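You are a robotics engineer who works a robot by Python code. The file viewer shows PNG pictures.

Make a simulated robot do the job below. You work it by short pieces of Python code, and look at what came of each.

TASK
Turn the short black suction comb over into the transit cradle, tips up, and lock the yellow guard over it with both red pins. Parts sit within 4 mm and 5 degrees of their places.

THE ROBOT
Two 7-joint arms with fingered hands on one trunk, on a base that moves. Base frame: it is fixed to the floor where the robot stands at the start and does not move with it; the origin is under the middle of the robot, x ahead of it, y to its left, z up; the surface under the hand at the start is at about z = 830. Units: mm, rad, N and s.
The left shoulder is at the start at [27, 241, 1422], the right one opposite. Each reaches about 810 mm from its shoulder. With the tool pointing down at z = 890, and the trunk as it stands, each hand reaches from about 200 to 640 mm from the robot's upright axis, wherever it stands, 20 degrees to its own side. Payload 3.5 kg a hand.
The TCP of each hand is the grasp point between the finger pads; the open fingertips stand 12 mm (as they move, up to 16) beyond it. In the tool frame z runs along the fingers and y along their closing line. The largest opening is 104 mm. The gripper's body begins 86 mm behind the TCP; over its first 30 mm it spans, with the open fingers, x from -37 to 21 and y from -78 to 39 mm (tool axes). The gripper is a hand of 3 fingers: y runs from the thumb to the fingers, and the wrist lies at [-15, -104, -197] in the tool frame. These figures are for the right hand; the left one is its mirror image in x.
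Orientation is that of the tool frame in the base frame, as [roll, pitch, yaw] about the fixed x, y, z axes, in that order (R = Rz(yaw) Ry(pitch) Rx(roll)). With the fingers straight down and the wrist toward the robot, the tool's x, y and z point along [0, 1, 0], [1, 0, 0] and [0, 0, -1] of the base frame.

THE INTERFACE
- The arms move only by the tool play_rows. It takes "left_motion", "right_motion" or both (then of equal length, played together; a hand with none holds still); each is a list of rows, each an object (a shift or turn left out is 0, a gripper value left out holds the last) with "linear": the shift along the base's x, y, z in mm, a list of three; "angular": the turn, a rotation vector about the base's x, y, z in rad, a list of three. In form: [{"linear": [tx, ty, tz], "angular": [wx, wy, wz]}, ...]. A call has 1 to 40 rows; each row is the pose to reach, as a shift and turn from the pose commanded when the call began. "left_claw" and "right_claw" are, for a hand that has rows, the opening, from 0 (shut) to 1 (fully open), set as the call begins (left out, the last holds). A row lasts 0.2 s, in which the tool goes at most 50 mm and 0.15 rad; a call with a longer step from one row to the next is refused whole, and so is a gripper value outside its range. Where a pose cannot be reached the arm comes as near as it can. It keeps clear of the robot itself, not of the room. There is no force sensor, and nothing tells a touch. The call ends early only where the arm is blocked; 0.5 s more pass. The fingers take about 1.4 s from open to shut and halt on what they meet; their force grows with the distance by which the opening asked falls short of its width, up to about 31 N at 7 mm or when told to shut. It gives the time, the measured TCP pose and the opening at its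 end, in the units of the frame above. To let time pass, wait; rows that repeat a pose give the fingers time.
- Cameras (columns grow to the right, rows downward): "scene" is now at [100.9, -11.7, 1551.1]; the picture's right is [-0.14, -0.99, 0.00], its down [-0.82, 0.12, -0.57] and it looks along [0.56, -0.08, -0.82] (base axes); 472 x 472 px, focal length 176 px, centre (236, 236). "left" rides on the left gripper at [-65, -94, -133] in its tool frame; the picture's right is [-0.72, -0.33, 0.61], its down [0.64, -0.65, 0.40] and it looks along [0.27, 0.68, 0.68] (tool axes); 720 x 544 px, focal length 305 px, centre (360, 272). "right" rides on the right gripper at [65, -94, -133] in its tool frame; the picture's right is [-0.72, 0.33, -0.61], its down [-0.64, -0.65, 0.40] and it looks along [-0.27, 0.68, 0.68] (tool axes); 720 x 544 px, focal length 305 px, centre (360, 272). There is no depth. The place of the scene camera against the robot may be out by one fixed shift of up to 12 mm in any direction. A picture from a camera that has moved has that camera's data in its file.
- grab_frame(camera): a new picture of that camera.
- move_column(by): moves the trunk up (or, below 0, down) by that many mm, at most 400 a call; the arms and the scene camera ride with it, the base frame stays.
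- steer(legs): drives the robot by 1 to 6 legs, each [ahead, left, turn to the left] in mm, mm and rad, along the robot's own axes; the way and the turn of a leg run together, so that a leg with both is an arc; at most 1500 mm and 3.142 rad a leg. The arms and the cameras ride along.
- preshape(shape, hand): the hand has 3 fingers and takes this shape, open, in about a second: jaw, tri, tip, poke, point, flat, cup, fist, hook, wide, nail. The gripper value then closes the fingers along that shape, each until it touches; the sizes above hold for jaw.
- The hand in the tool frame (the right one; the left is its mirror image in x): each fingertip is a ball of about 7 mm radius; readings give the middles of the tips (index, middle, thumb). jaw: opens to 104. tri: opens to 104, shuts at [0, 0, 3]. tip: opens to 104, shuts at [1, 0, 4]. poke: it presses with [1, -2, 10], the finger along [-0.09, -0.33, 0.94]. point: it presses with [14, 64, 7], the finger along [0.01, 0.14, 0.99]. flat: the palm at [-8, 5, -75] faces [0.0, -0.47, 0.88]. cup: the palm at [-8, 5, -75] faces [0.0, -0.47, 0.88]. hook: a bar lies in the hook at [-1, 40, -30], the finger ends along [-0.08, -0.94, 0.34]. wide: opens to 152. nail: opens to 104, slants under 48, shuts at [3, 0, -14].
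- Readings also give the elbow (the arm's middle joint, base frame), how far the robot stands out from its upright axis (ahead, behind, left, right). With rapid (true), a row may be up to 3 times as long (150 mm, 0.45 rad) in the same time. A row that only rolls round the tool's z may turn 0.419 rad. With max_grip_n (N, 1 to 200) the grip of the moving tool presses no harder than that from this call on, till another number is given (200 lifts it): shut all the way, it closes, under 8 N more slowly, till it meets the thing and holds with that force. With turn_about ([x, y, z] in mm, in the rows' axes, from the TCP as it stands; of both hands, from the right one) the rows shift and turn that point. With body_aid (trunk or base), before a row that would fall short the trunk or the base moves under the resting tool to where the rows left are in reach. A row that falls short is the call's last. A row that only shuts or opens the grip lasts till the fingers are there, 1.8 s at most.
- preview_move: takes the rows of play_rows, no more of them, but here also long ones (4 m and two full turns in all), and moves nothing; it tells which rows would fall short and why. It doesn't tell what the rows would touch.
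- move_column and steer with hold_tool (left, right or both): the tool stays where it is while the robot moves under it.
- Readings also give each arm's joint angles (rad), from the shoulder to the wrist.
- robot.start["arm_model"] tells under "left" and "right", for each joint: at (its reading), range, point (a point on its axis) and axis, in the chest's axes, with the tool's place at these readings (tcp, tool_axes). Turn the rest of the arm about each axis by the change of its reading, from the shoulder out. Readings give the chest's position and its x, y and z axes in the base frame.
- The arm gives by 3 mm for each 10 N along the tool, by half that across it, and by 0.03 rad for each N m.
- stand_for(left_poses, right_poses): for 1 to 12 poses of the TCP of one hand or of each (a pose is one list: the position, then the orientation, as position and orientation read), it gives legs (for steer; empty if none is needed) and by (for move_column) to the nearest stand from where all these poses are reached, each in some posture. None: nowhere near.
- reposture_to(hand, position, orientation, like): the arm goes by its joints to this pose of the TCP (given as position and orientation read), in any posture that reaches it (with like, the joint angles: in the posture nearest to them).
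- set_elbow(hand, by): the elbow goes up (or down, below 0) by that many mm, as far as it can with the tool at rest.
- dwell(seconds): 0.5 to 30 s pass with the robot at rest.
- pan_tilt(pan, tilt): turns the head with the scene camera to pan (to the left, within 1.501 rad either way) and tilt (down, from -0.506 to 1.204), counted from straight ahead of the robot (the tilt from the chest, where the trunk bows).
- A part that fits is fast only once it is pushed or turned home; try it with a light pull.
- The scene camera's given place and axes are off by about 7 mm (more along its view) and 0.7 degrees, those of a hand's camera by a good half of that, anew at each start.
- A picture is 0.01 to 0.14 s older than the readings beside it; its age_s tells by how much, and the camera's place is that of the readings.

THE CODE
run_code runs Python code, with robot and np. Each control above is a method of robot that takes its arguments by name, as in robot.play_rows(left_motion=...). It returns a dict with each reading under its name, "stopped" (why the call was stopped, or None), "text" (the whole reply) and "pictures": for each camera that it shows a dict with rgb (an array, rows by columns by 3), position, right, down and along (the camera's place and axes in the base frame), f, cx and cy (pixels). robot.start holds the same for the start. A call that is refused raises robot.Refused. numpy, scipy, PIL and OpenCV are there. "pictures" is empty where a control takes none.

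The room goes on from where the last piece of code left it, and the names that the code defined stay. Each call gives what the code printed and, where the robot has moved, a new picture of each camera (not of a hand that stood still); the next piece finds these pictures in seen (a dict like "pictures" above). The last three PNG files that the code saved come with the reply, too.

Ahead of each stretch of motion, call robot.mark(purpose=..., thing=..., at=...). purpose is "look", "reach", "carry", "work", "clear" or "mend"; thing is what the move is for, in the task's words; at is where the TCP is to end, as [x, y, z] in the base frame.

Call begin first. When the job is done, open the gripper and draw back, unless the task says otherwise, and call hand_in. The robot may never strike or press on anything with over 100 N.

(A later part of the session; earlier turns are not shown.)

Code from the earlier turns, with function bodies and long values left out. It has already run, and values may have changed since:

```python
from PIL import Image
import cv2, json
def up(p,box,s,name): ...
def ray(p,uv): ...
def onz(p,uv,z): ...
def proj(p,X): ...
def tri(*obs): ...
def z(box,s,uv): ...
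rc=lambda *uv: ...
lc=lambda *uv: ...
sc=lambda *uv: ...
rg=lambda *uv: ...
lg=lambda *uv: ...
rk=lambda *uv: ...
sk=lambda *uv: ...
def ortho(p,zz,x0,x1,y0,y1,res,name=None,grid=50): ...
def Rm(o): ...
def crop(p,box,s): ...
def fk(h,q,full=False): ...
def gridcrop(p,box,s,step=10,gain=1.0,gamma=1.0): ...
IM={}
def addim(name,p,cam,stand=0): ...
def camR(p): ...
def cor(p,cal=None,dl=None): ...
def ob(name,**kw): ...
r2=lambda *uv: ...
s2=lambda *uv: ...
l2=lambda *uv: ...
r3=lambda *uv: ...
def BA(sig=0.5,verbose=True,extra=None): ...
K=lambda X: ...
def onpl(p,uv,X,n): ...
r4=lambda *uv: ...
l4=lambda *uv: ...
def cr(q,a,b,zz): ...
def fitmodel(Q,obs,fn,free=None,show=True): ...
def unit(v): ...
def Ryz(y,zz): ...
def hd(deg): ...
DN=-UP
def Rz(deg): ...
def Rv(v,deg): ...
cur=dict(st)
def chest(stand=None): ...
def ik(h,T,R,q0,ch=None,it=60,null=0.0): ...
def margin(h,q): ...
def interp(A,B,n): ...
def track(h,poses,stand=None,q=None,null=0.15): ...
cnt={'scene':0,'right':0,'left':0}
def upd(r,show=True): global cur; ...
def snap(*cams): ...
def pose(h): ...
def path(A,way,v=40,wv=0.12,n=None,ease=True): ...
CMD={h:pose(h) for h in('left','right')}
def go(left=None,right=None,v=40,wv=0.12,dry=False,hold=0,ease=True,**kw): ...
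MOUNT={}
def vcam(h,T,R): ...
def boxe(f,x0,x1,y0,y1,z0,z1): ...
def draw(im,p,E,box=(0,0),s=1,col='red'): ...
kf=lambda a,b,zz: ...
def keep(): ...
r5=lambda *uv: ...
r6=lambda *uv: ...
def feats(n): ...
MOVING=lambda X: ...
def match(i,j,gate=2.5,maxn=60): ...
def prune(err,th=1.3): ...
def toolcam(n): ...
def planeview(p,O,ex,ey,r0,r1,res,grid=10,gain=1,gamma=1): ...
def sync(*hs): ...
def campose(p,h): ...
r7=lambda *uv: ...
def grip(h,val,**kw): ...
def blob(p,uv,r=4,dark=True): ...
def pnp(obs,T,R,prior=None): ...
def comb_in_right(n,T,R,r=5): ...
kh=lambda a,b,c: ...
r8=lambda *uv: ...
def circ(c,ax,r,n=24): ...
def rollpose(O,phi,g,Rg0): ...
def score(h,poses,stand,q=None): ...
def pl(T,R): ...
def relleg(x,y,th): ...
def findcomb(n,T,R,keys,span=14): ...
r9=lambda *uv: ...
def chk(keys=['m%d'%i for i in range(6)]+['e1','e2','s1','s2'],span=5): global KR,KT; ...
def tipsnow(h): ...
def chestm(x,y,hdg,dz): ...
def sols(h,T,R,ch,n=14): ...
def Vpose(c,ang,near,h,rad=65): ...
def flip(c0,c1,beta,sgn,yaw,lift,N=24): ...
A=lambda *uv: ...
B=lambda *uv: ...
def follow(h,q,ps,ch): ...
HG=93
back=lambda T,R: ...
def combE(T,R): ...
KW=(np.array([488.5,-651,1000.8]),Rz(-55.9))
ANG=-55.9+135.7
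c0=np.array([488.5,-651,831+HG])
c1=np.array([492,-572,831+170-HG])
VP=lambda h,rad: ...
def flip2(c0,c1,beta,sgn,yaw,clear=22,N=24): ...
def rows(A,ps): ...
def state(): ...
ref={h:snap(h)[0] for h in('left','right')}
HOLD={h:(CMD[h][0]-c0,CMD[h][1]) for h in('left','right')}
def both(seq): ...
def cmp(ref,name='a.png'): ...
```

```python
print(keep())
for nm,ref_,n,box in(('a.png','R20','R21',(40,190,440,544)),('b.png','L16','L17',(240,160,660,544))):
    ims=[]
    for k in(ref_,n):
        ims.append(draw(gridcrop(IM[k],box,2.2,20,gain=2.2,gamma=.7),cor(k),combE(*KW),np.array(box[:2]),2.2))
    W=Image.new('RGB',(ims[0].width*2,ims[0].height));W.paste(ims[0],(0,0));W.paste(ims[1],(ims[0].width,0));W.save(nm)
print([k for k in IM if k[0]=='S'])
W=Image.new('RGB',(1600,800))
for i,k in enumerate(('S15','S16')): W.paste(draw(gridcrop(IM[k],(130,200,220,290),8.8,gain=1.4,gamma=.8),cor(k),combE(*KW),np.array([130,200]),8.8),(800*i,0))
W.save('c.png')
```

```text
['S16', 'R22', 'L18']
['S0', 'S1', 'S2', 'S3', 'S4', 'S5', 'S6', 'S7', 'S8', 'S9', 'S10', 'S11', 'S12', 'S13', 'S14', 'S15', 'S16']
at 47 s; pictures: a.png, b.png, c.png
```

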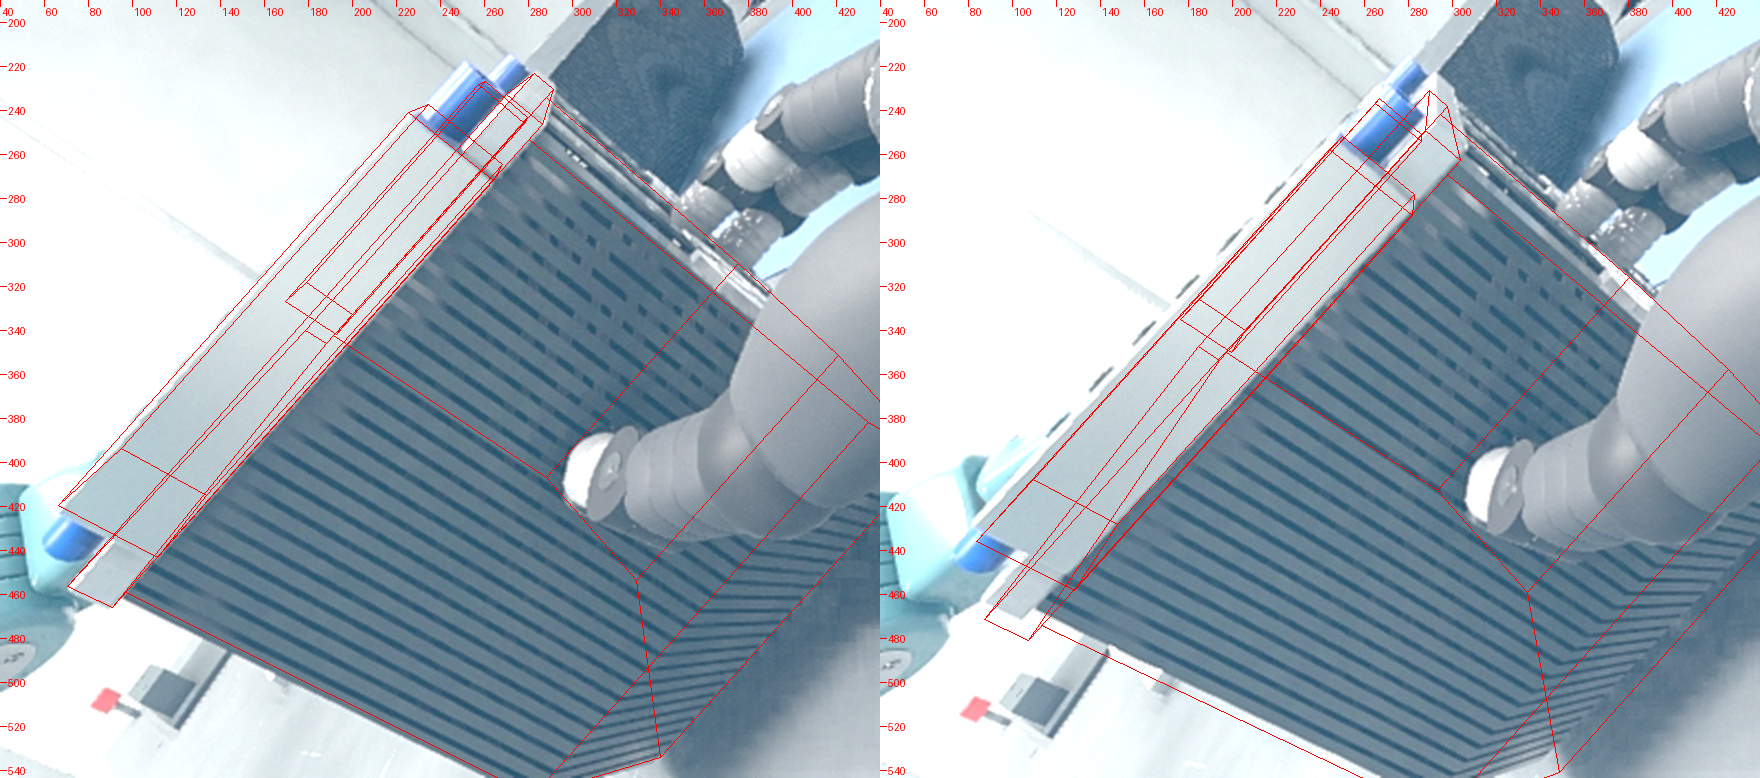

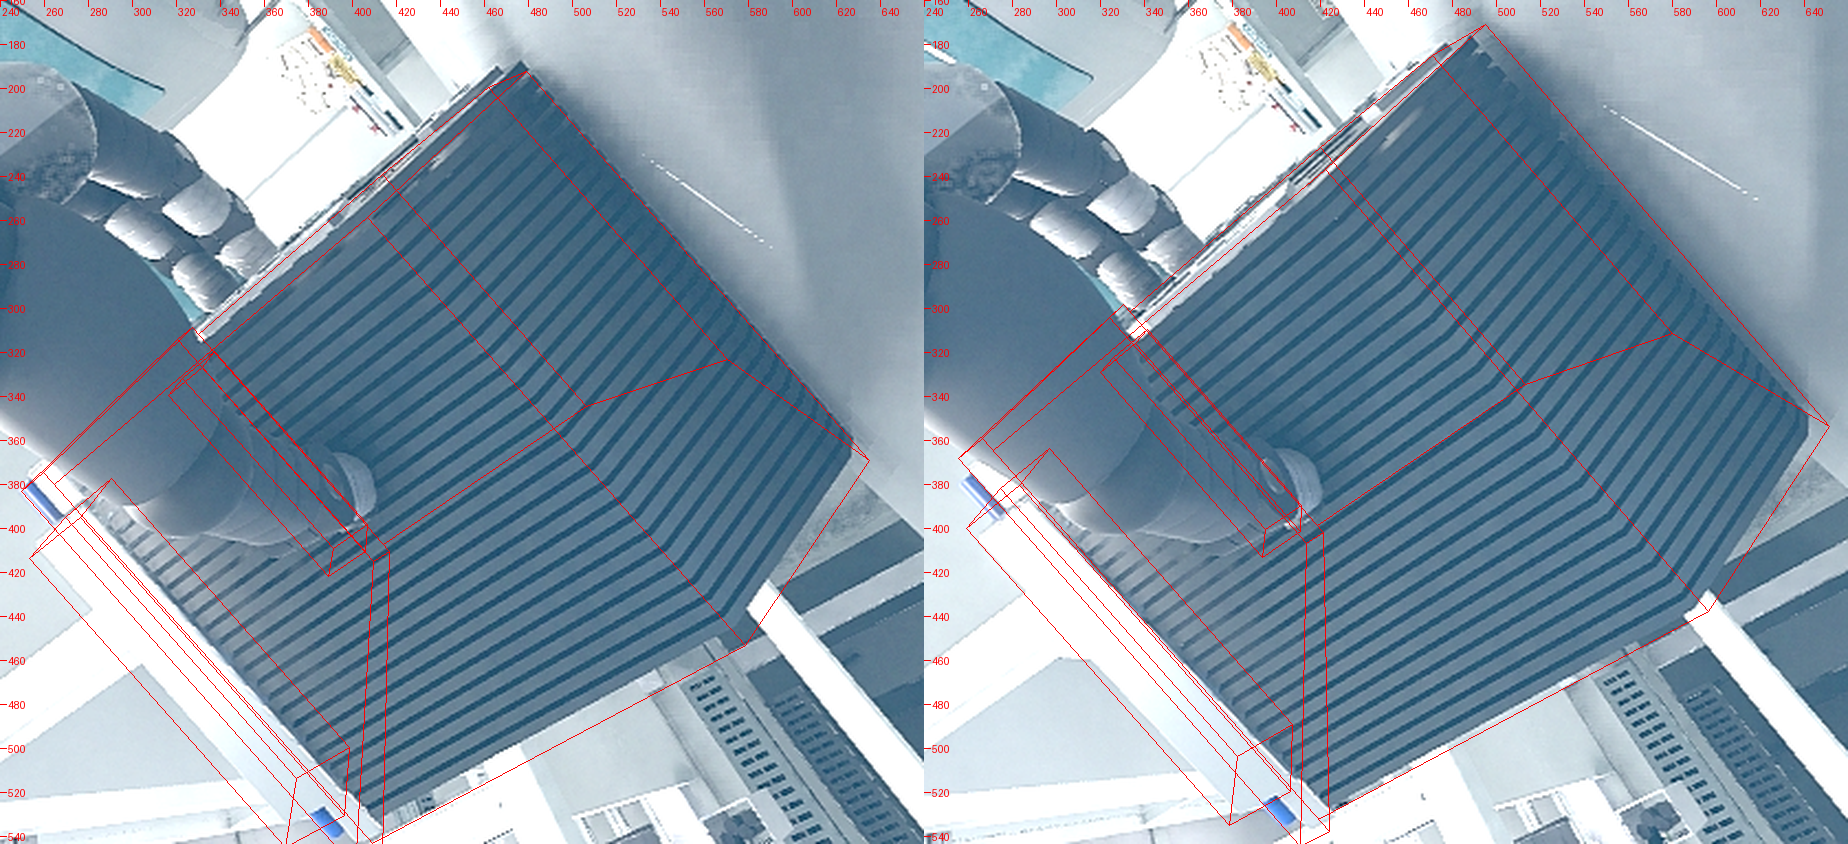

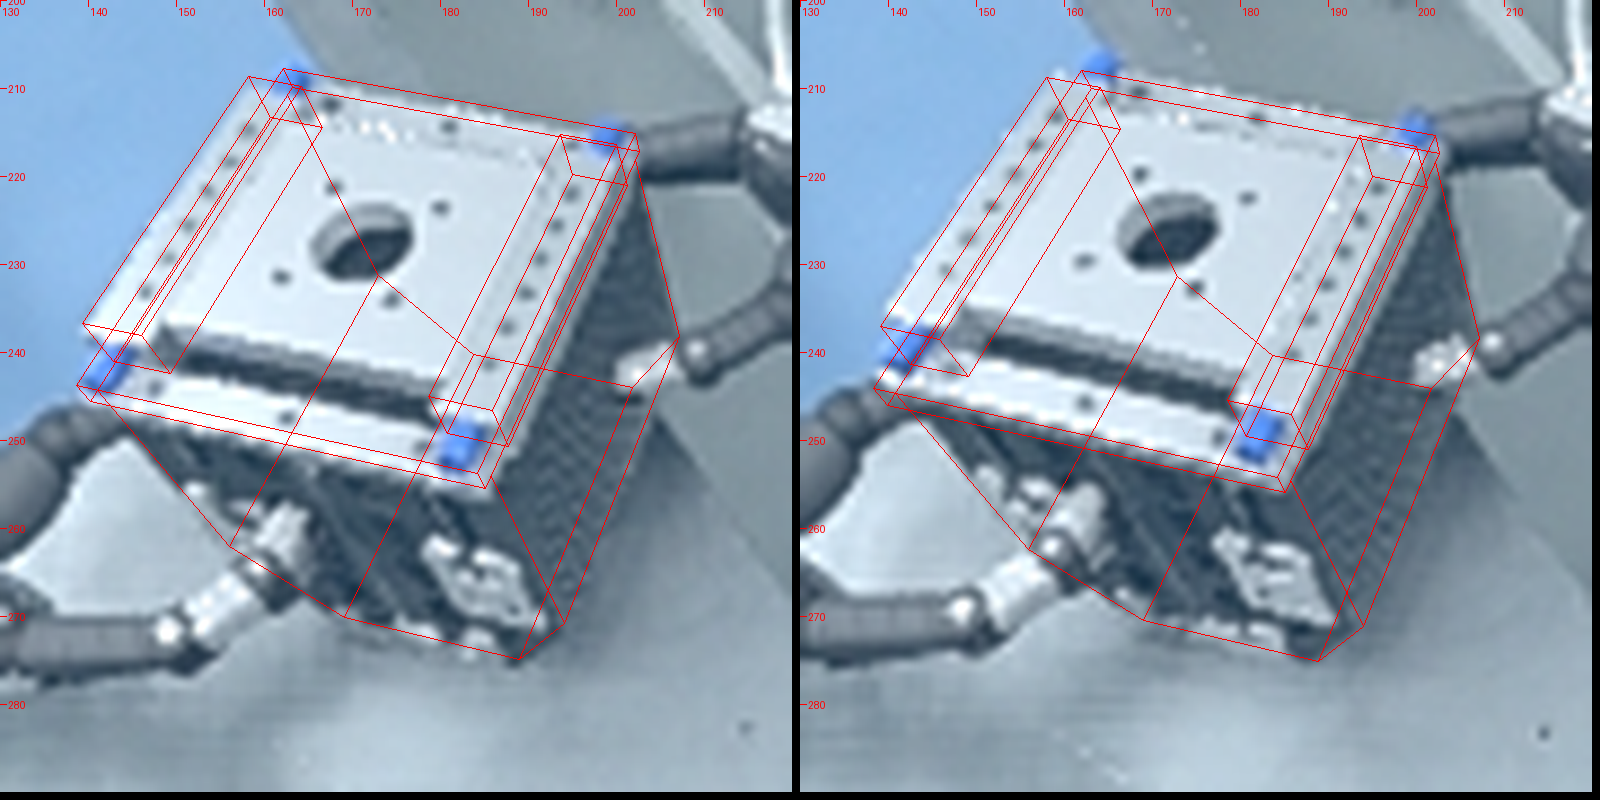

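```python
ref={'left':'L18','right':'R22'}
go(**both([(c0+[0,2,30],np.eye(3))]),v=6)
state();cmp(ref)
```

```text
t 48.5 stopped None []
  left [499.0, -592.5, 946.9] [-3.086, -1.552, -1.803] w 62.3 q [0.49, 0.764, -0.592, 1.332, 2.419, -1.555, 2.955]
  right [479.3, -711.7, 947.0] [-2.663, -1.549, 0.905] w 61.3 q [1.079, 0.421, -1.688, 1.229, 0.408, 0.602, 2.192]
  left off [ 1.7  7.8 -7.1] mrad [18.3 -4.3  1.4]
  right off [ -0.4 -14.   -7. ] mrad [-17.2  13.4  -9.2]
left give in tool [-7.2 -0.3 -7.8] tips [[-7.8, 37.0, 3.9], [11.0, 39.4, 3.8], [-4.4, -38.5, 3.2]] w 62.3
right give in tool [ -7.2   2.2 -13.7] tips [[5.4, 35.8, 3.7], [-10.5, 37.8, 3.1], [-7.4, -41.2, 2.2]] w 61.3
TCP distance 120.8, commanded 99.0
['L19']
['R23']
at 49 s; pictures: scene, right, left, a.png
```

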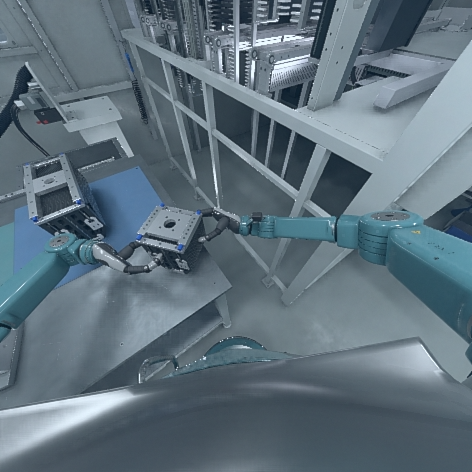

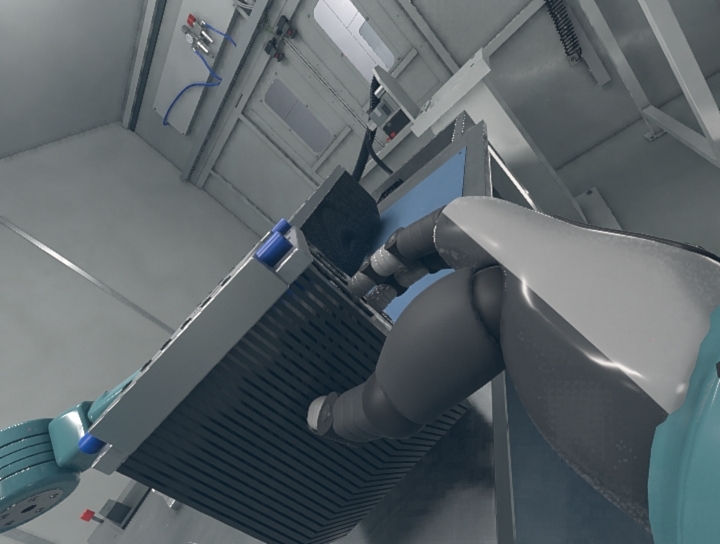

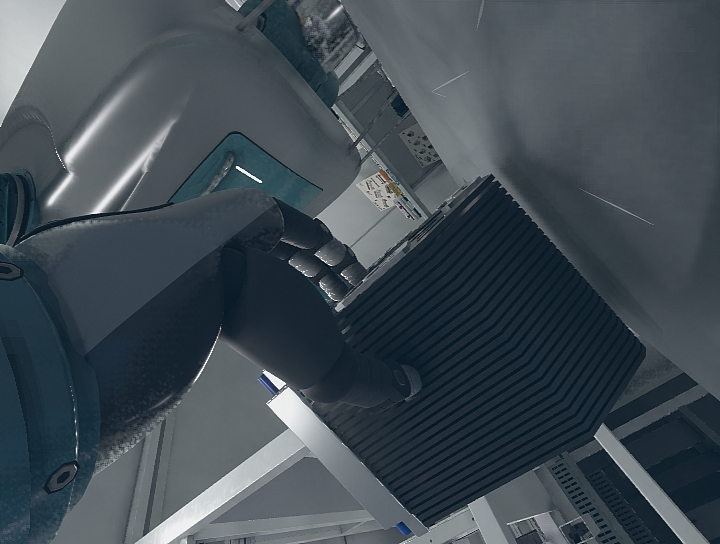

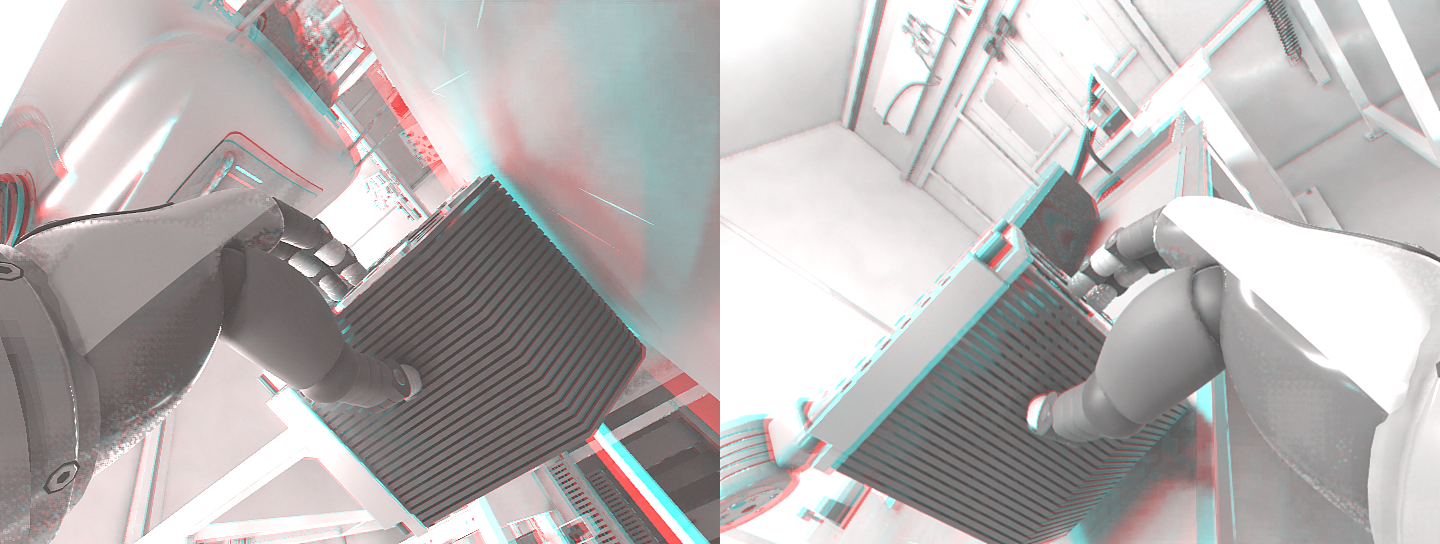

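```python
print(keep());ref={'left':'L%d'%cnt['left'],'right':'R%d'%cnt['right']}
def clampby(d):
    for h in HOLD: HOLD[h]=(HOLD[h][0]+HOLD[h][1][:,2]*d,HOLD[h][1])
clampby(5.0)
go(**both([(c0+[0,2,30],np.eye(3))]),v=2.5,left_claw=0.335,right_claw=0.335)
state();cmp(ref)
```

```text
['S17', 'R24', 'L20']
t 49.5 stopped None []
  left [498.3, -594.1, 947.0] [-3.114, -1.551, -1.775] w 62.4 q [0.497, 0.757, -0.595, 1.325, 2.416, -1.555, 2.957]
  right [479.4, -710.1, 944.7] [-2.741, -1.546, 0.977] w 61.8 q [1.079, 0.421, -1.686, 1.225, 0.408, 0.599, 2.19]
  left off [ 1.9 11.1 -7. ] mrad [19.4 -4.   1.4]
  right off [ -1.2 -17.3  -9.3] mrad [-20.7  13.7 -15.2]
left give in tool [ -7.2   0.1 -11.1] tips [[-7.8, 37.0, 3.9], [11.0, 39.4, 3.8], [-4.4, -38.5, 3.2]] w 62.4
right give in tool [ -9.7   2.2 -17. ] tips [[5.4, 35.8, 3.7], [-10.5, 37.8, 3.1], [-7.4, -41.2, 2.2]] w 61.8
TCP distance 117.6, commanded 89.0
['L21']
['R25']
at 50 s; pictures: scene, a.png
```

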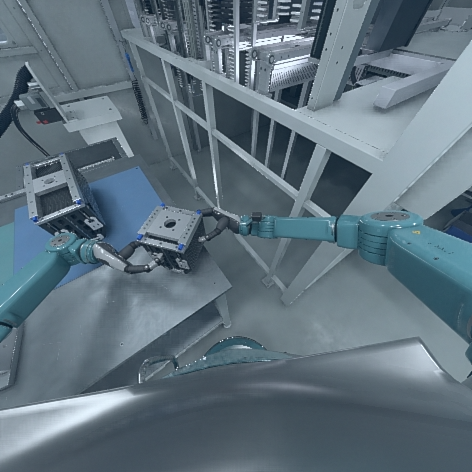

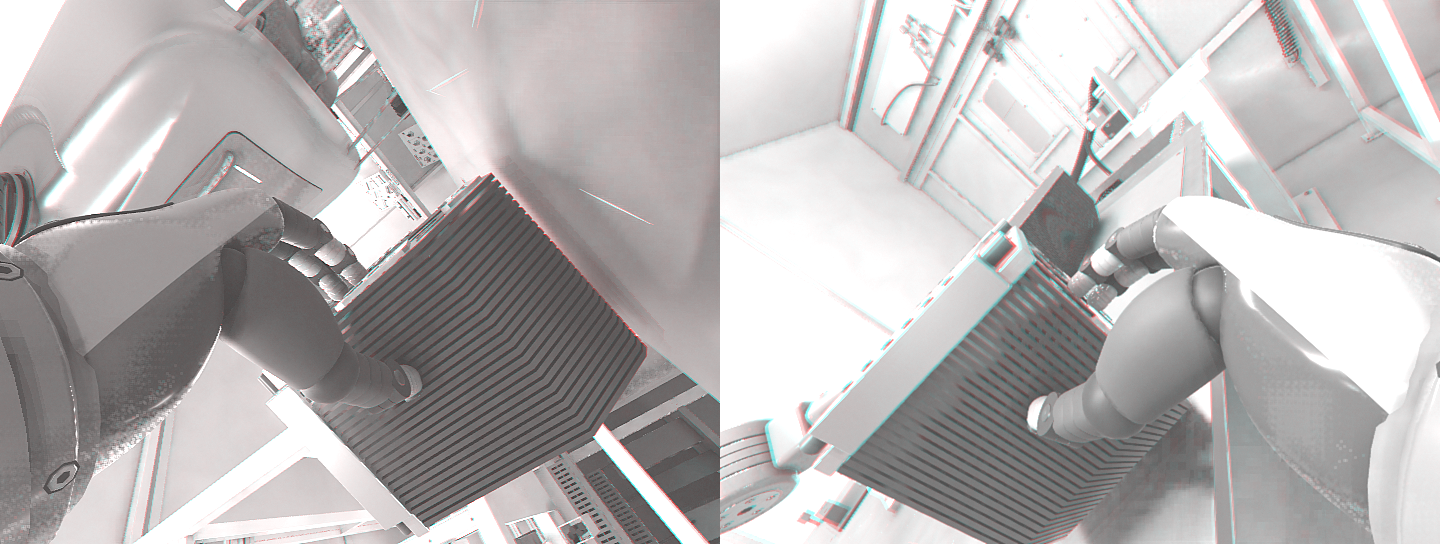

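```python
keep();ref={'left':'L21','right':'R25'}
c1=np.array([492,-575,831+170-HG])
FL=flip2(c0+[0,2,0],c1,57.5,-1,-4,clear=38,N=12)
FL[1][0][2]=max(FL[1][0][2]-4,0);print([np.round(c) for c,M in FL])
r=go(**both(FL[1:]),wv=0.11,v=25,dry=True)
if 'every row' in r['text']:
    go(**both(FL[1:6]),wv=0.10,v=25)
    state();cmp(ref);print(cur['left_elbow'],cur['right_elbow'])
```

```text
[array([ 488., -649.,  976.]), array([ 489., -640.,  980.]), array([ 489., -630.,  986.]), array([ 490., -621.,  987.]), array([ 490., -612.,  984.]), array([ 491., -603.,  977.]), array([ 491., -594.,  971.]), array([ 492., -584.,  978.]), array([ 492., -575.,  981.]), array([ 492., -575.,  983.]), array([ 492., -575.,  980.]), array([ 492., -575.,  975.]), array([ 492., -575.,  968.])]
31 rows: every row is in reach
left fingertips at the last pose, as now bent (base frame): [[546.0, -586.0, 975.0], [547.0, -587.0, 957.0], [508.0, -520.0, 973.0]]
right fingertips at the last pose, as now bent (base frame): [[438.0, -566.0, 963.0], [437.0, -564.0, 979.0], [476.0, -633.0, 974.0]]
t 53.1 stopped None []
  left [514.9, -554.9, 947.7] [-1.216, -0.288, 2.551] w 66.2 q [0.311, 0.787, -0.326, 1.429, 2.114, -1.489, 1.768]
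  right [471.6, -652.7, 990.1] [1.993, -0.265, 2.521] w 64.2 q [0.902, 0.384, -1.333, 1.388, 0.0, 0.653, 1.162]
  left off [  4.7  11.3 -12.6] mrad [42.1  3.2 -3.6]
  right off [  0.4 -13.4  -2.8] mrad [-24.3  20.8 -15.7]
left give in tool [ -1.3   7.8 -15.7] tips [[-6.0, 44.3, 2.4], [12.3, 44.3, 3.9], [-4.8, -36.5, 2.7]] w 66.2
right give in tool [-8.6 -4.9 -9.5] tips [[5.0, 35.5, 3.4], [-10.8, 35.1, 4.1], [-4.7, -47.7, 1.2]] w 64.2
TCP distance 115.1, commanded 89.0
['L23']
['R27']
[415.8, -200.6, 1032.3] [93.1, -922.3, 1044.7]
at 53 s; pictures: scene, right, left, a.png
```

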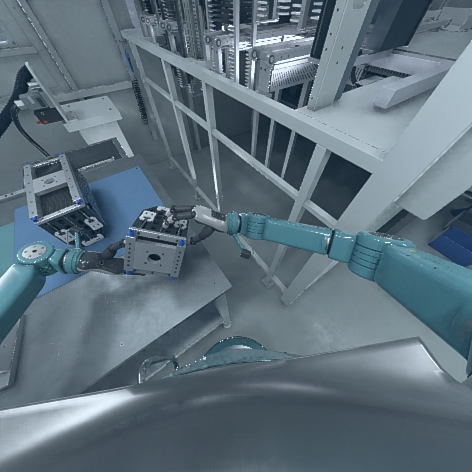

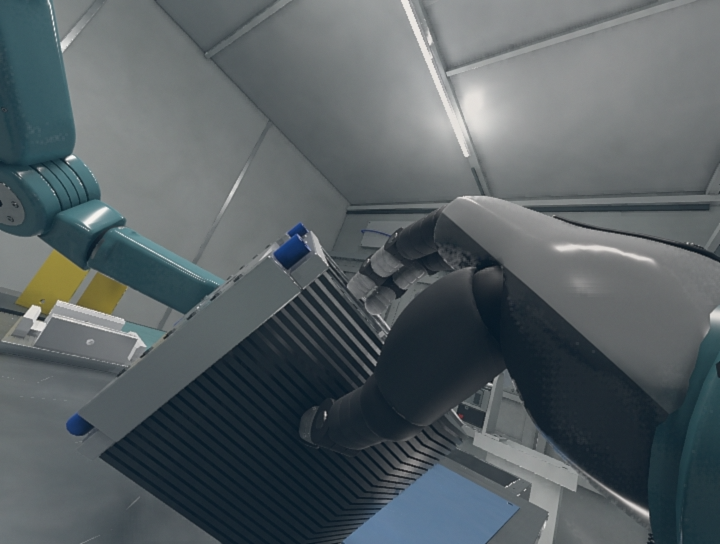

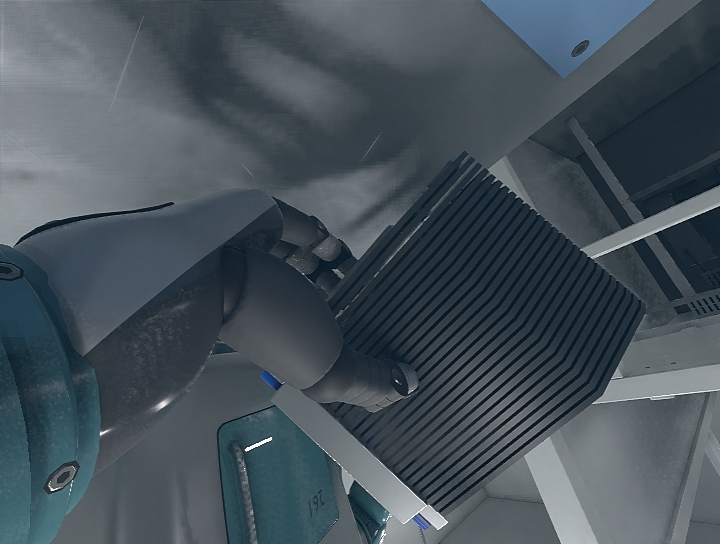

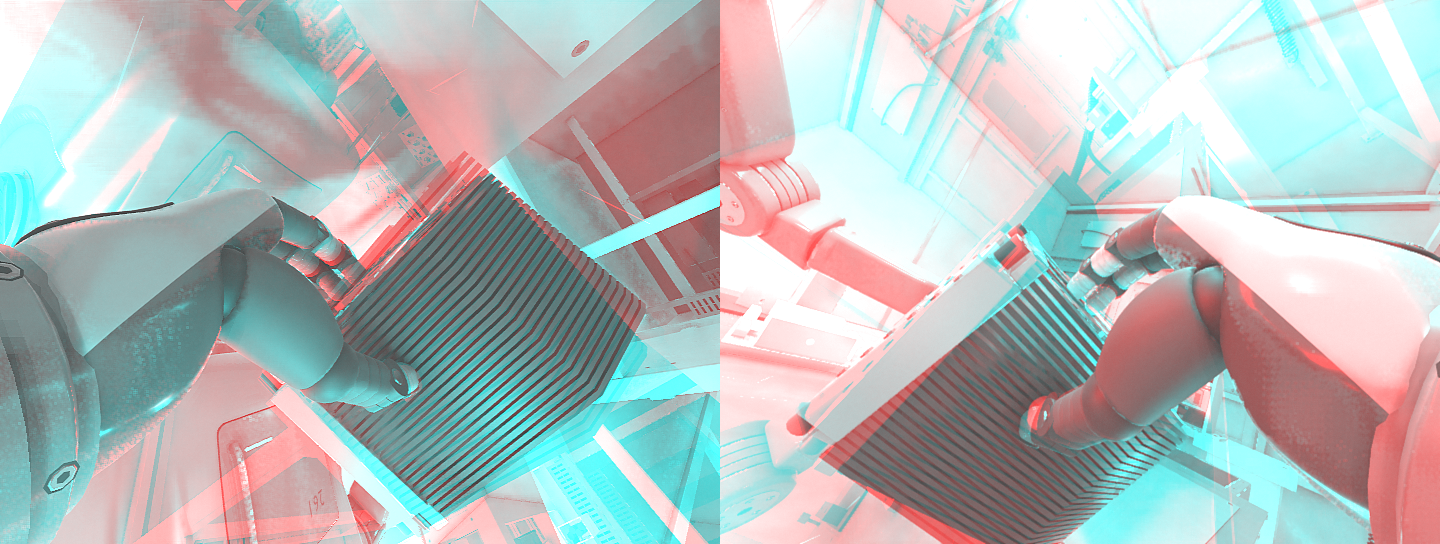

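```python
keep()
clampby(2.0)
FL[6][0][2]=978;FL[7][0][2]=981
go(**both(FL[6:]),wv=0.11,v=25)
state();cmp(ref);print(cur['left_elbow'],cur['right_elbow'])
```

```text
t 57.4 stopped None []
  left [541.9, -548.9, 964.9] [-2.228, 1.552, 1.486] w 68.8 q [0.312, 0.508, 0.058, 1.25, 2.035, -1.522, -0.038]
  right [446.3, -604.1, 958.4] [-3.083, 1.56, -2.55] w 65.8 q [0.768, 0.365, -1.244, 1.553, -0.745, 0.703, -0.106]
  left off [13.5  4.1 -2.8] mrad [18.7 -1.9 27.9]
  right off [-9.3 -7.1 -9.3] mrad [ -6.1   8.9 -11.5]
left give in tool [  2.9   3.9 -13.6] tips [[-4.1, 40.8, 3.6], [11.3, 44.5, 2.8], [3.7, -42.1, 3.2]] w 68.8
right give in tool [  9.4  -1.3 -11.5] tips [[7.4, 37.7, 4.2], [-10.1, 39.4, 4.1], [3.5, -46.4, 2.7]] w 65.8
TCP distance 110.6, commanded 85.0
['L25']
['R29']
[392.1, -257.3, 989.6] [75.2, -903.6, 1020.3]
at 57 s; pictures: scene, right, left, a.png
```

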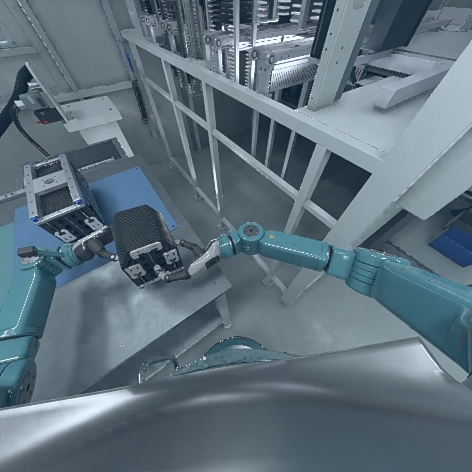

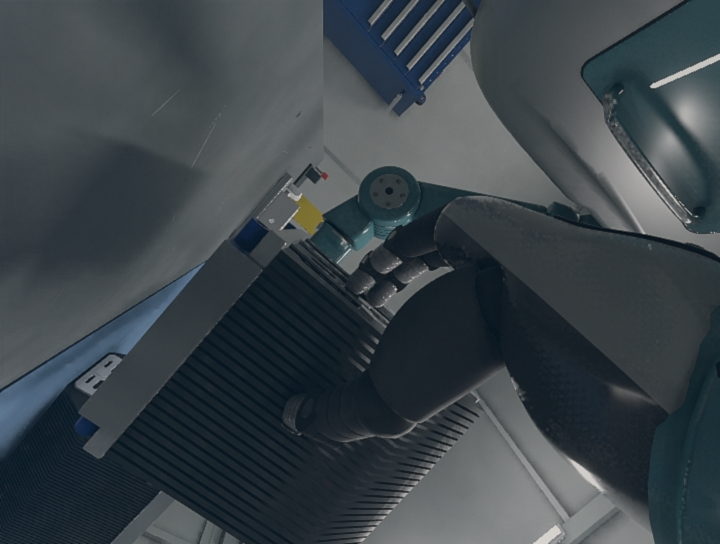

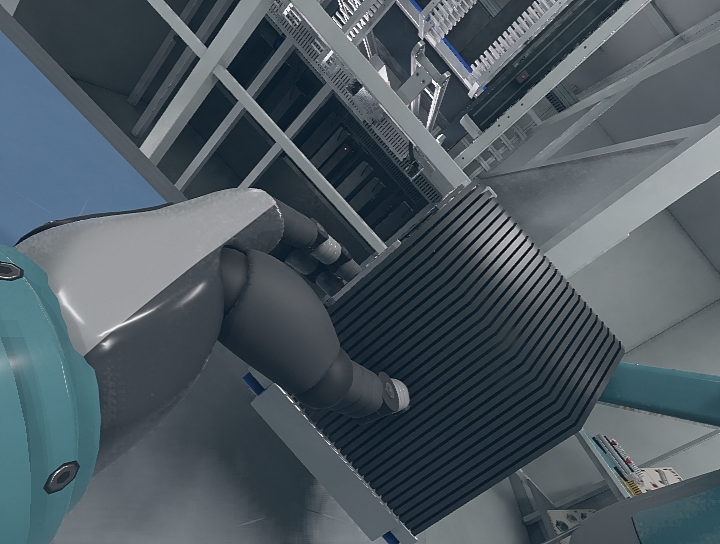

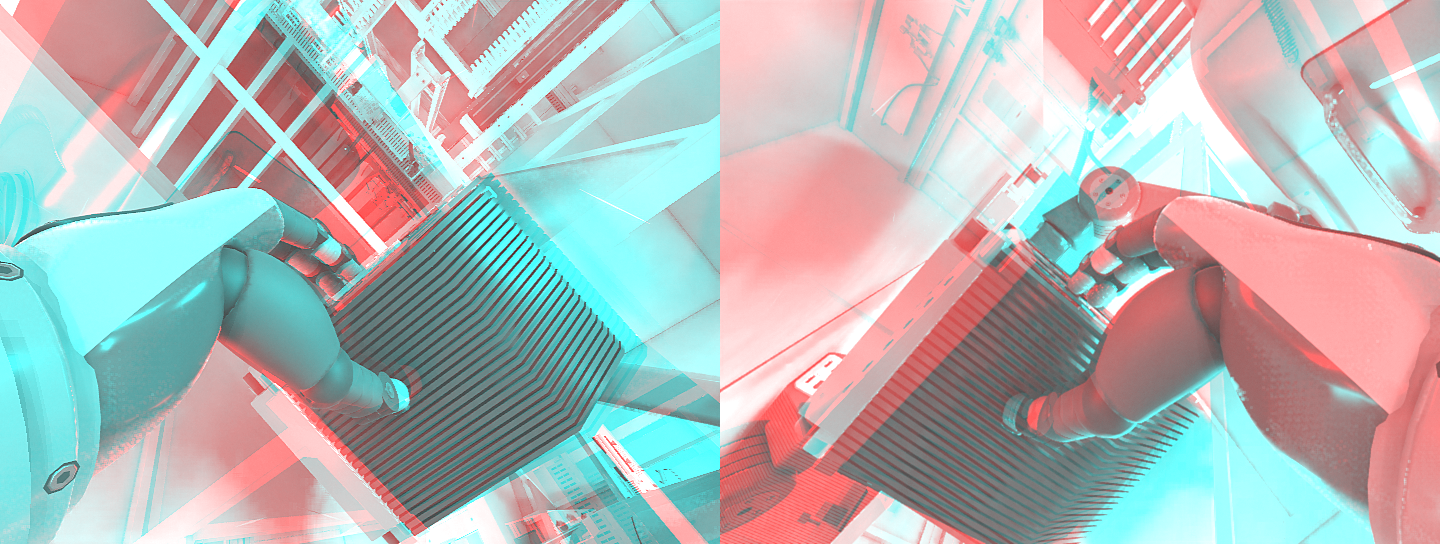

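```python
keep();nR='R%d'%cnt['right'];nL='L%d'%cnt['left'];nS='S%d'%cnt['scene'];print(nR,nL,nS)
c,M=FL[-1];KW2=(c+M@(KW[0]-c0)+[2,-1,-10],M@KW[1]);print(KW2[0],KW2[1][:,0])
draw(gridcrop(IM[nR],(60,200,500,544),3.3,20,gain=2.4,gamma=.7),cor(nR),combE(*KW2),np.array([60,200]),3.3).save('a.png')
draw(gridcrop(IM[nL],(230,170,640,544),3.3,20,gain=1.8,gamma=.7),cor(nL),combE(*KW2),np.array([230,170]),3.3).save('b.png')
```

```text
R30 L26 S20
[ 494.  -576.   880.9] [-1.   0.2 -0. ]
at 57 s; pictures: a.png, b.png
```

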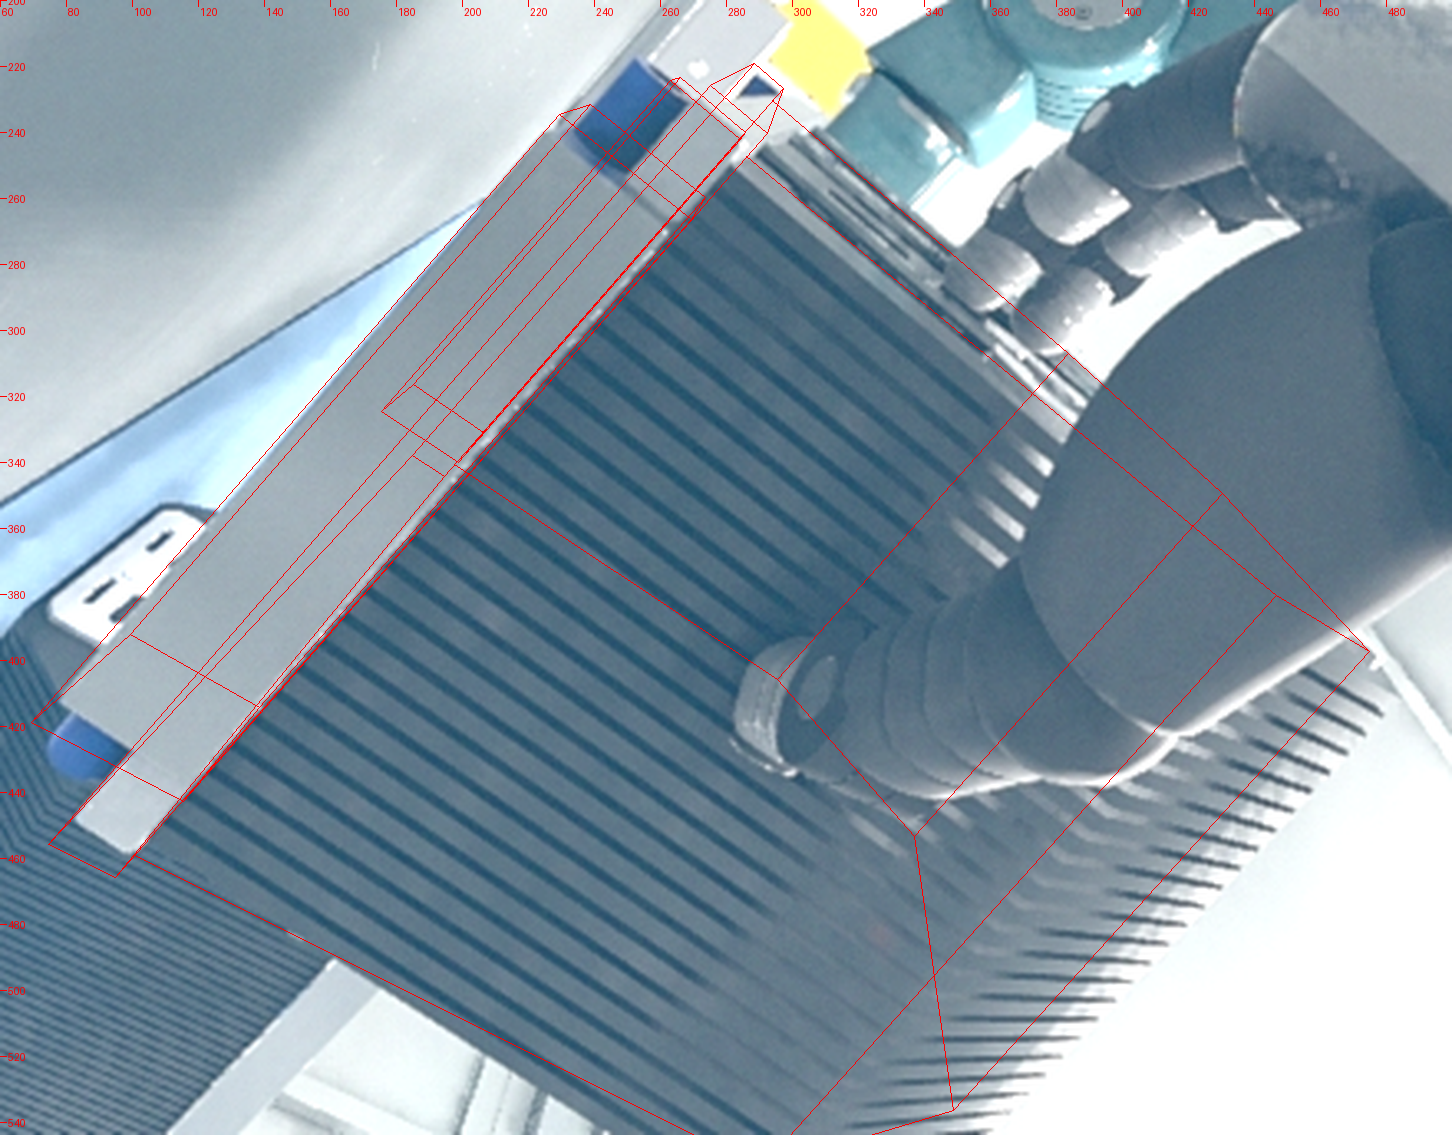

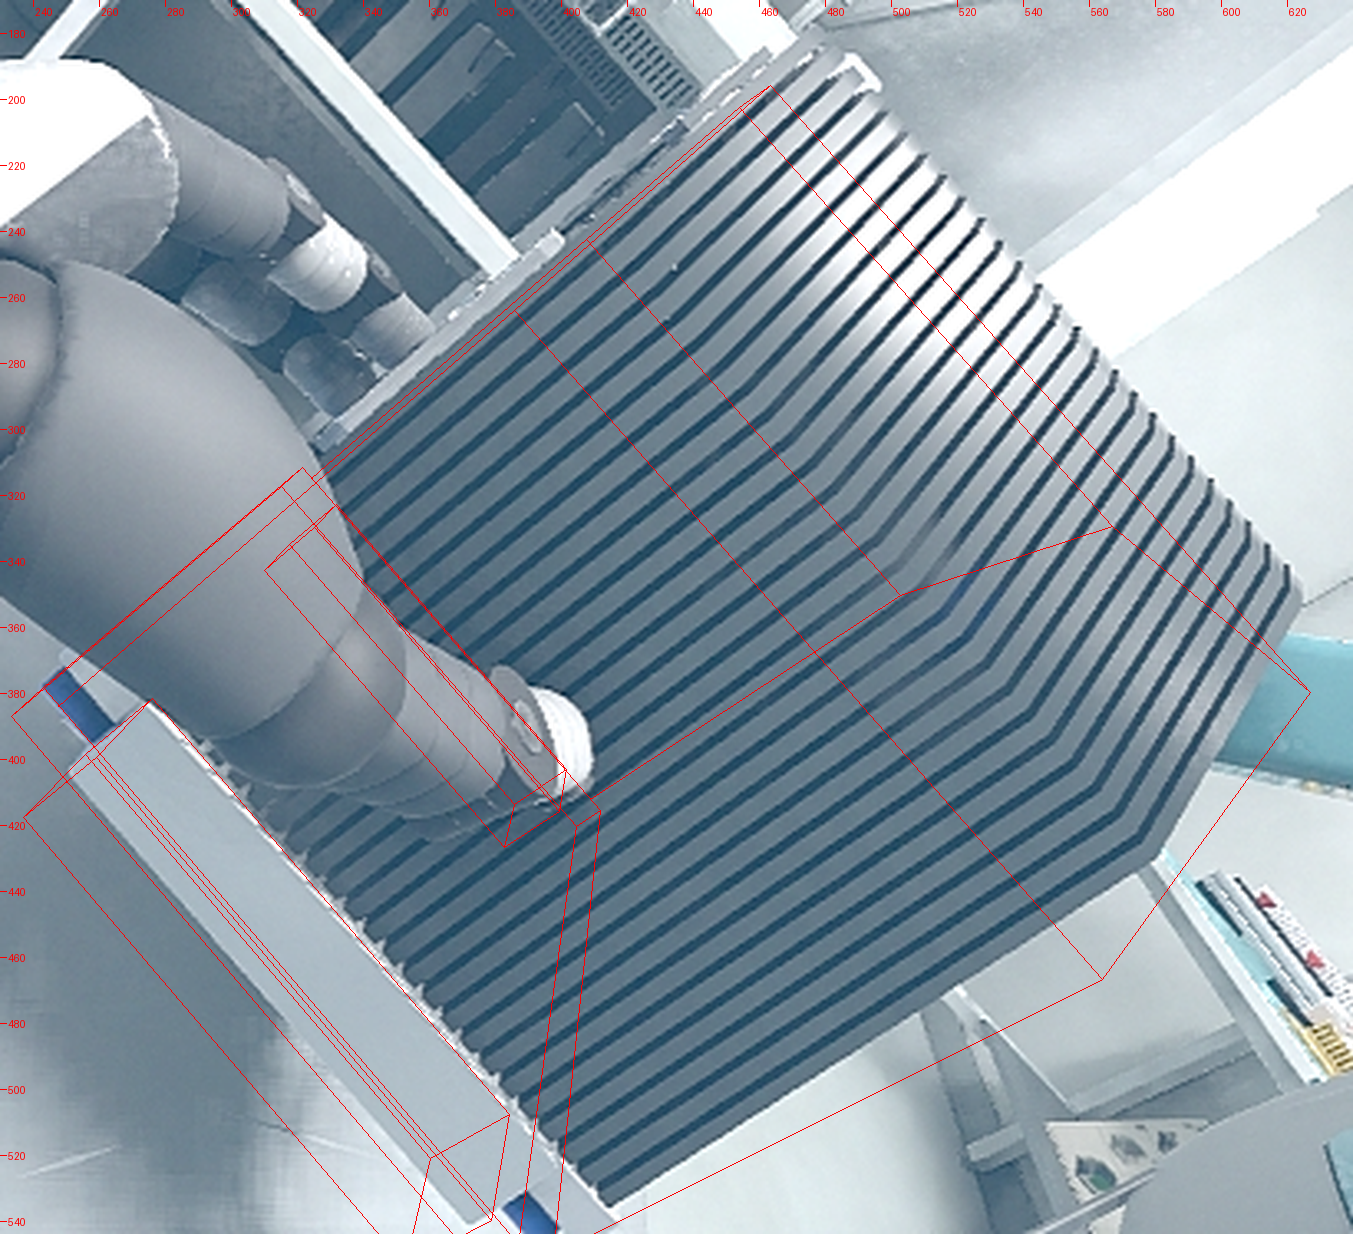

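```python
ra=lambda *uv:np.array(z((60,200),3.3,uv));la=lambda *uv:np.array(z((230,170),3.3,uv))
cR,cL=cor(nR),cor(nL);N_=np.array
obs=[(cR,N_([-50,-63.5,0]),ra(60,700)),(cR,N_([50,-63.5,0]),ra(567,135)),(cR,N_([-64.5,-62.5,-11]),ra(75,818)),(cR,N_([-64.5,-62.5,-20]),ra(130,853)),(cR,N_([60.5,-62.5,-20]),ra(732,163)),(cR,N_([60.5,-35,-170]),ra(1378,668)),
(cL,N_([-50,63.5,0]),la(68,775)),(cL,N_([-50,63.5,-20]),la(150,702)),(cL,N_([50,63.5,0]),la(470,1226)),(cL,N_([60.5,62.5,-20]),la(615,1207)),(cL,N_([60.5,62.5,-123.3]),la(1150,858)),(cL,N_([60.5,35,-170]),la(1303,592)),(cL,N_([-60.5,35,-170]),la(822,45))]
T,R,e=pnp(obs,*KW2);print(T,e)
def kdesc(T,R): print('head centre',T,'axis tilt deg',np.degrees(-R[:2,2]),'u yaw %.1f'%(np.degrees(np.arctan2(-R[1,0],-R[0,0]))),'head corners z',[(T+R@[a,b,0])[2].round(1) for a in(-50,50) for b in(-63,63)])
kdesc(T,R);KW2=(T,R)
for h in('left','right'):
    Th,Rh=pose(h);print(h,[R.T@(Th+Rh@np.array(f)-T) for f in cur[h+'_fingertips']])
```

```text
[ 497.3 -570.3  889.9] [ 0.9  5.4  2.4  3.4  0.2 22.3  1.   0.8  8.   7.7  4.9  1.4  2.5]
head centre [ 497.3 -570.3  889.9] axis tilt deg [-2.3 -8. ] u yaw -12.7 head corners z [np.float64(881.2), np.float64(899.4), np.float64(880.4), np.float64(898.6)]
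left [array([-66.1,  10.7, -77.2]), array([-69.1,   6.8, -62.1]), array([ -7.1,  67.8, -62.7])]
right [array([ 64.6,  -4.9, -62.9]), array([ 65.6,  -1. , -80.1]), array([  8. , -66. , -75.4])]
at 57 s; pictures: none, as the robot has not moved
```

```python
def clear(h,T,R,q=None):
    q,e,pts=ik(h,T,R,np.array(cur[h+'_joint angles']) if q is None else q,it=30);c_,C_=chest();ax=C_@fk(h,q,True)[3][5]
    cam=T+R@MOUNT[h][0]
    print(h,'wrist',pts[5],'lowest %.0f'%(pts[5][2]-34*abs(ax[2])-32*np.sqrt(1-ax[2]**2)),'camera',cam,'elbow',pts[3],'e %.1f'%e)
TL,RL=CMD['left'];TR,RR=CMD['right']
RL2=Rv(RL[:,1],3*np.sign(np.cross(RL[:,1],RL[:,2])@DN))@RL;print(RL[:,2],RL2[:,2]*100)
eL=(np.array([TL[0],TL[1],901]),RL2);eR=(np.array([TR[0],TR[1],905.]),RR)
clear('left',*eL);clear('right',*eR)
print('table right edge',[onz(cor('S12'),uv,831)[:2] for uv in((230.5,286),(205,253))])
```

```text
[-0.9 -0.5 -0. ] [-85.4 -51.7  -5.2]
left wrist [ 643.4 -361.2  896.2] lowest 856 camera [ 590.4 -405.5  972.9] elbow [ 391.9 -278.8  987.2] e 0.0
right wrist [ 341.1 -788.5  920.2] lowest 879 camera [ 390.6 -746.3  840. ] elbow [  85.2 -867.9 1001. ] e 0.0
table right edge [array([ 307.8, -695.5]), array([ 455.7, -707.1])]
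at 57 s; pictures: none, as the robot has not moved
```

```python
mid=lambda e,dz:(e[0]+[0,0,dz],e[1])
go(left=[mid(eL,24)],right=[mid(eR,20)],v=14)
go(left=[eL],right=[eR],v=5)
state()
```

```text
t 58.6 stopped None []
  left [541.6, -547.7, 923.1] [-2.946, 1.511, 0.766] w 68.8 q [0.347, 0.483, 0.026, 1.103, 1.986, -1.552, -0.183]
  right [445.4, -604.1, 916.6] [-2.866, 1.559, -2.332] w 66.3 q [0.702, 0.311, -1.22, 1.4, -0.731, 0.792, -0.232]
  left off [13.2  5.3 -1.9] mrad [13.2  0.8 26.2]
  right off [-10.2  -7.1  -8.4] mrad [ -8.6   8.1 -10.5]
t 60.2 stopped None []
  left [542.4, -547.1, 903.1] [3.053, 1.514, 0.48] w 68.8 q [0.387, 0.463, 0.01, 0.97, 1.976, -1.585, -0.288]
  right [445.5, -601.9, 901.4] [-2.598, 1.566, -2.066] w 66.6 q [0.677, 0.281, -1.206, 1.328, -0.723, 0.833, -0.291]
  left off [14.   5.9  2.1] mrad [-2.  -6.2 23.9]
  right off [-10.1  -4.9  -3.6] mrad [ -4.2   2.3 -12.5]
left give in tool [ -1.2   2.6 -15.1] tips [[-6.2, 41.5, 2.7], [10.4, 43.3, 3.7], [7.0, -42.7, 1.3]] w 68.8
right give in tool [  3.6   0.9 -11.2] tips [[7.3, 39.7, 3.9], [-10.7, 41.0, 4.0], [-1.0, -44.9, 2.2]] w 66.6
TCP distance 111.3, commanded 85.1
at 60 s; pictures: scene, right, left
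```

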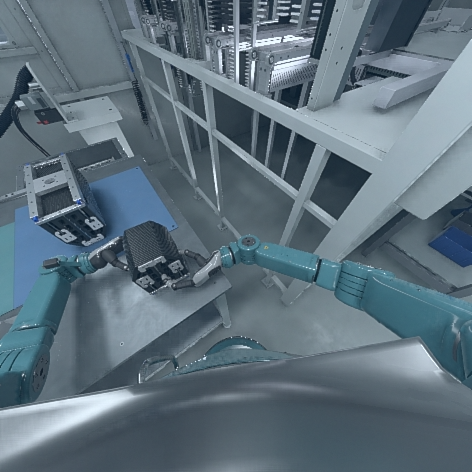

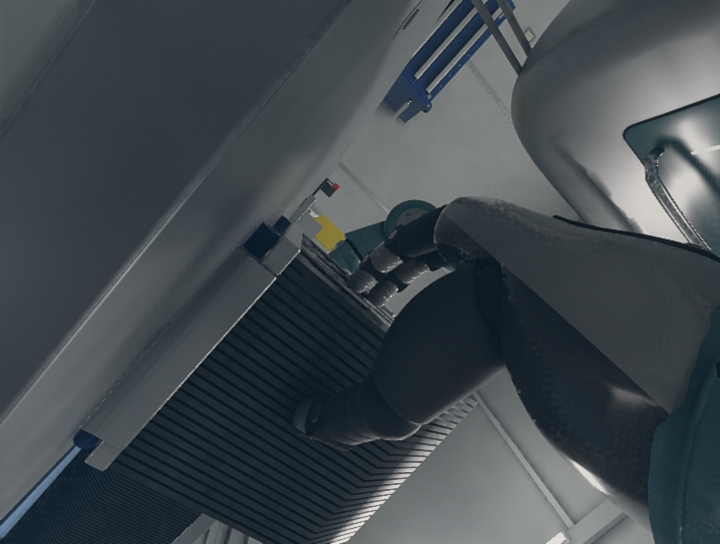

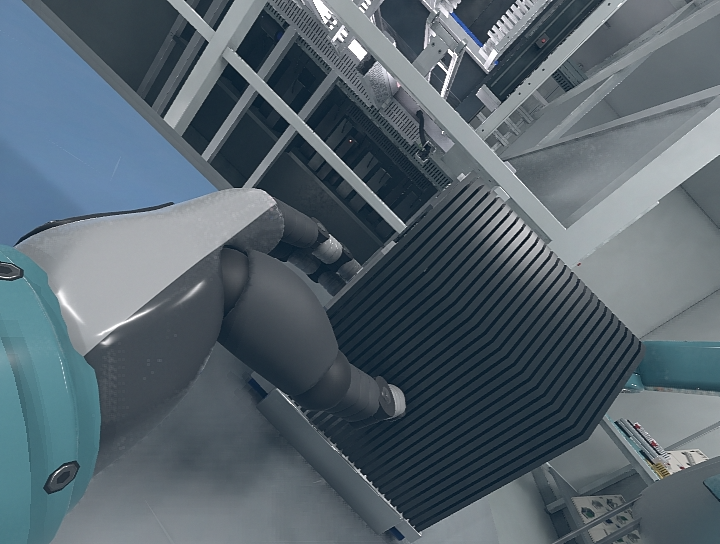

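```python
keep()
robot.mark(purpose='clear',thing='short black suction comb',at=[float(x) for x in CMD['left'][0]-CMD['left'][1][:,2]*62])
out=lambda h,d,dz=0:(CMD[h][0]-CMD[h][1][:,2]*d+[0,0,dz],CMD[h][1])
ps={h:[out(h,d,dz) for d,dz in((3,-.5),(6,-1),(8,-1.5),(10,-2),(12,-2),(14,-2),(17,-2),(23,-1),(34,2),(48,8),(58,14),(62,17))] for h in('left','right')}
r=robot.play_rows(**{h+'_motion':rows(CMD[h],ps[h]) for h in ps});upd(r)
for h in ps: CMD[h]=ps[h][-1]
state()
```

```text
t 63.1 stopped None []
  left [581.1, -521.8, 920.8] [-3.141, 1.52, 0.539] w 51.0 q [0.579, 0.517, -0.016, 0.698, 1.96, -1.735, -0.344]
  right [402.0, -630.1, 921.5] [-0.042, 1.568, 0.493] w 50.2 q [0.637, 0.468, -1.19, 1.564, -0.714, 0.803, -0.248]
left give in tool [0.4 0.7 0.7] tips [[-6.6, 32.2, 4.1], [10.8, 33.5, 3.7], [0.4, -33.9, 2.4]] w 51.0
right give in tool [ 0.5 -0.5 -1. ] tips [[6.0, 30.9, 4.3], [-10.9, 32.1, 5.2], [-0.1, -33.4, 2.9]] w 50.2
TCP distance 209.3, commanded 208.9
at 63 s; pictures: scene, right, left
```

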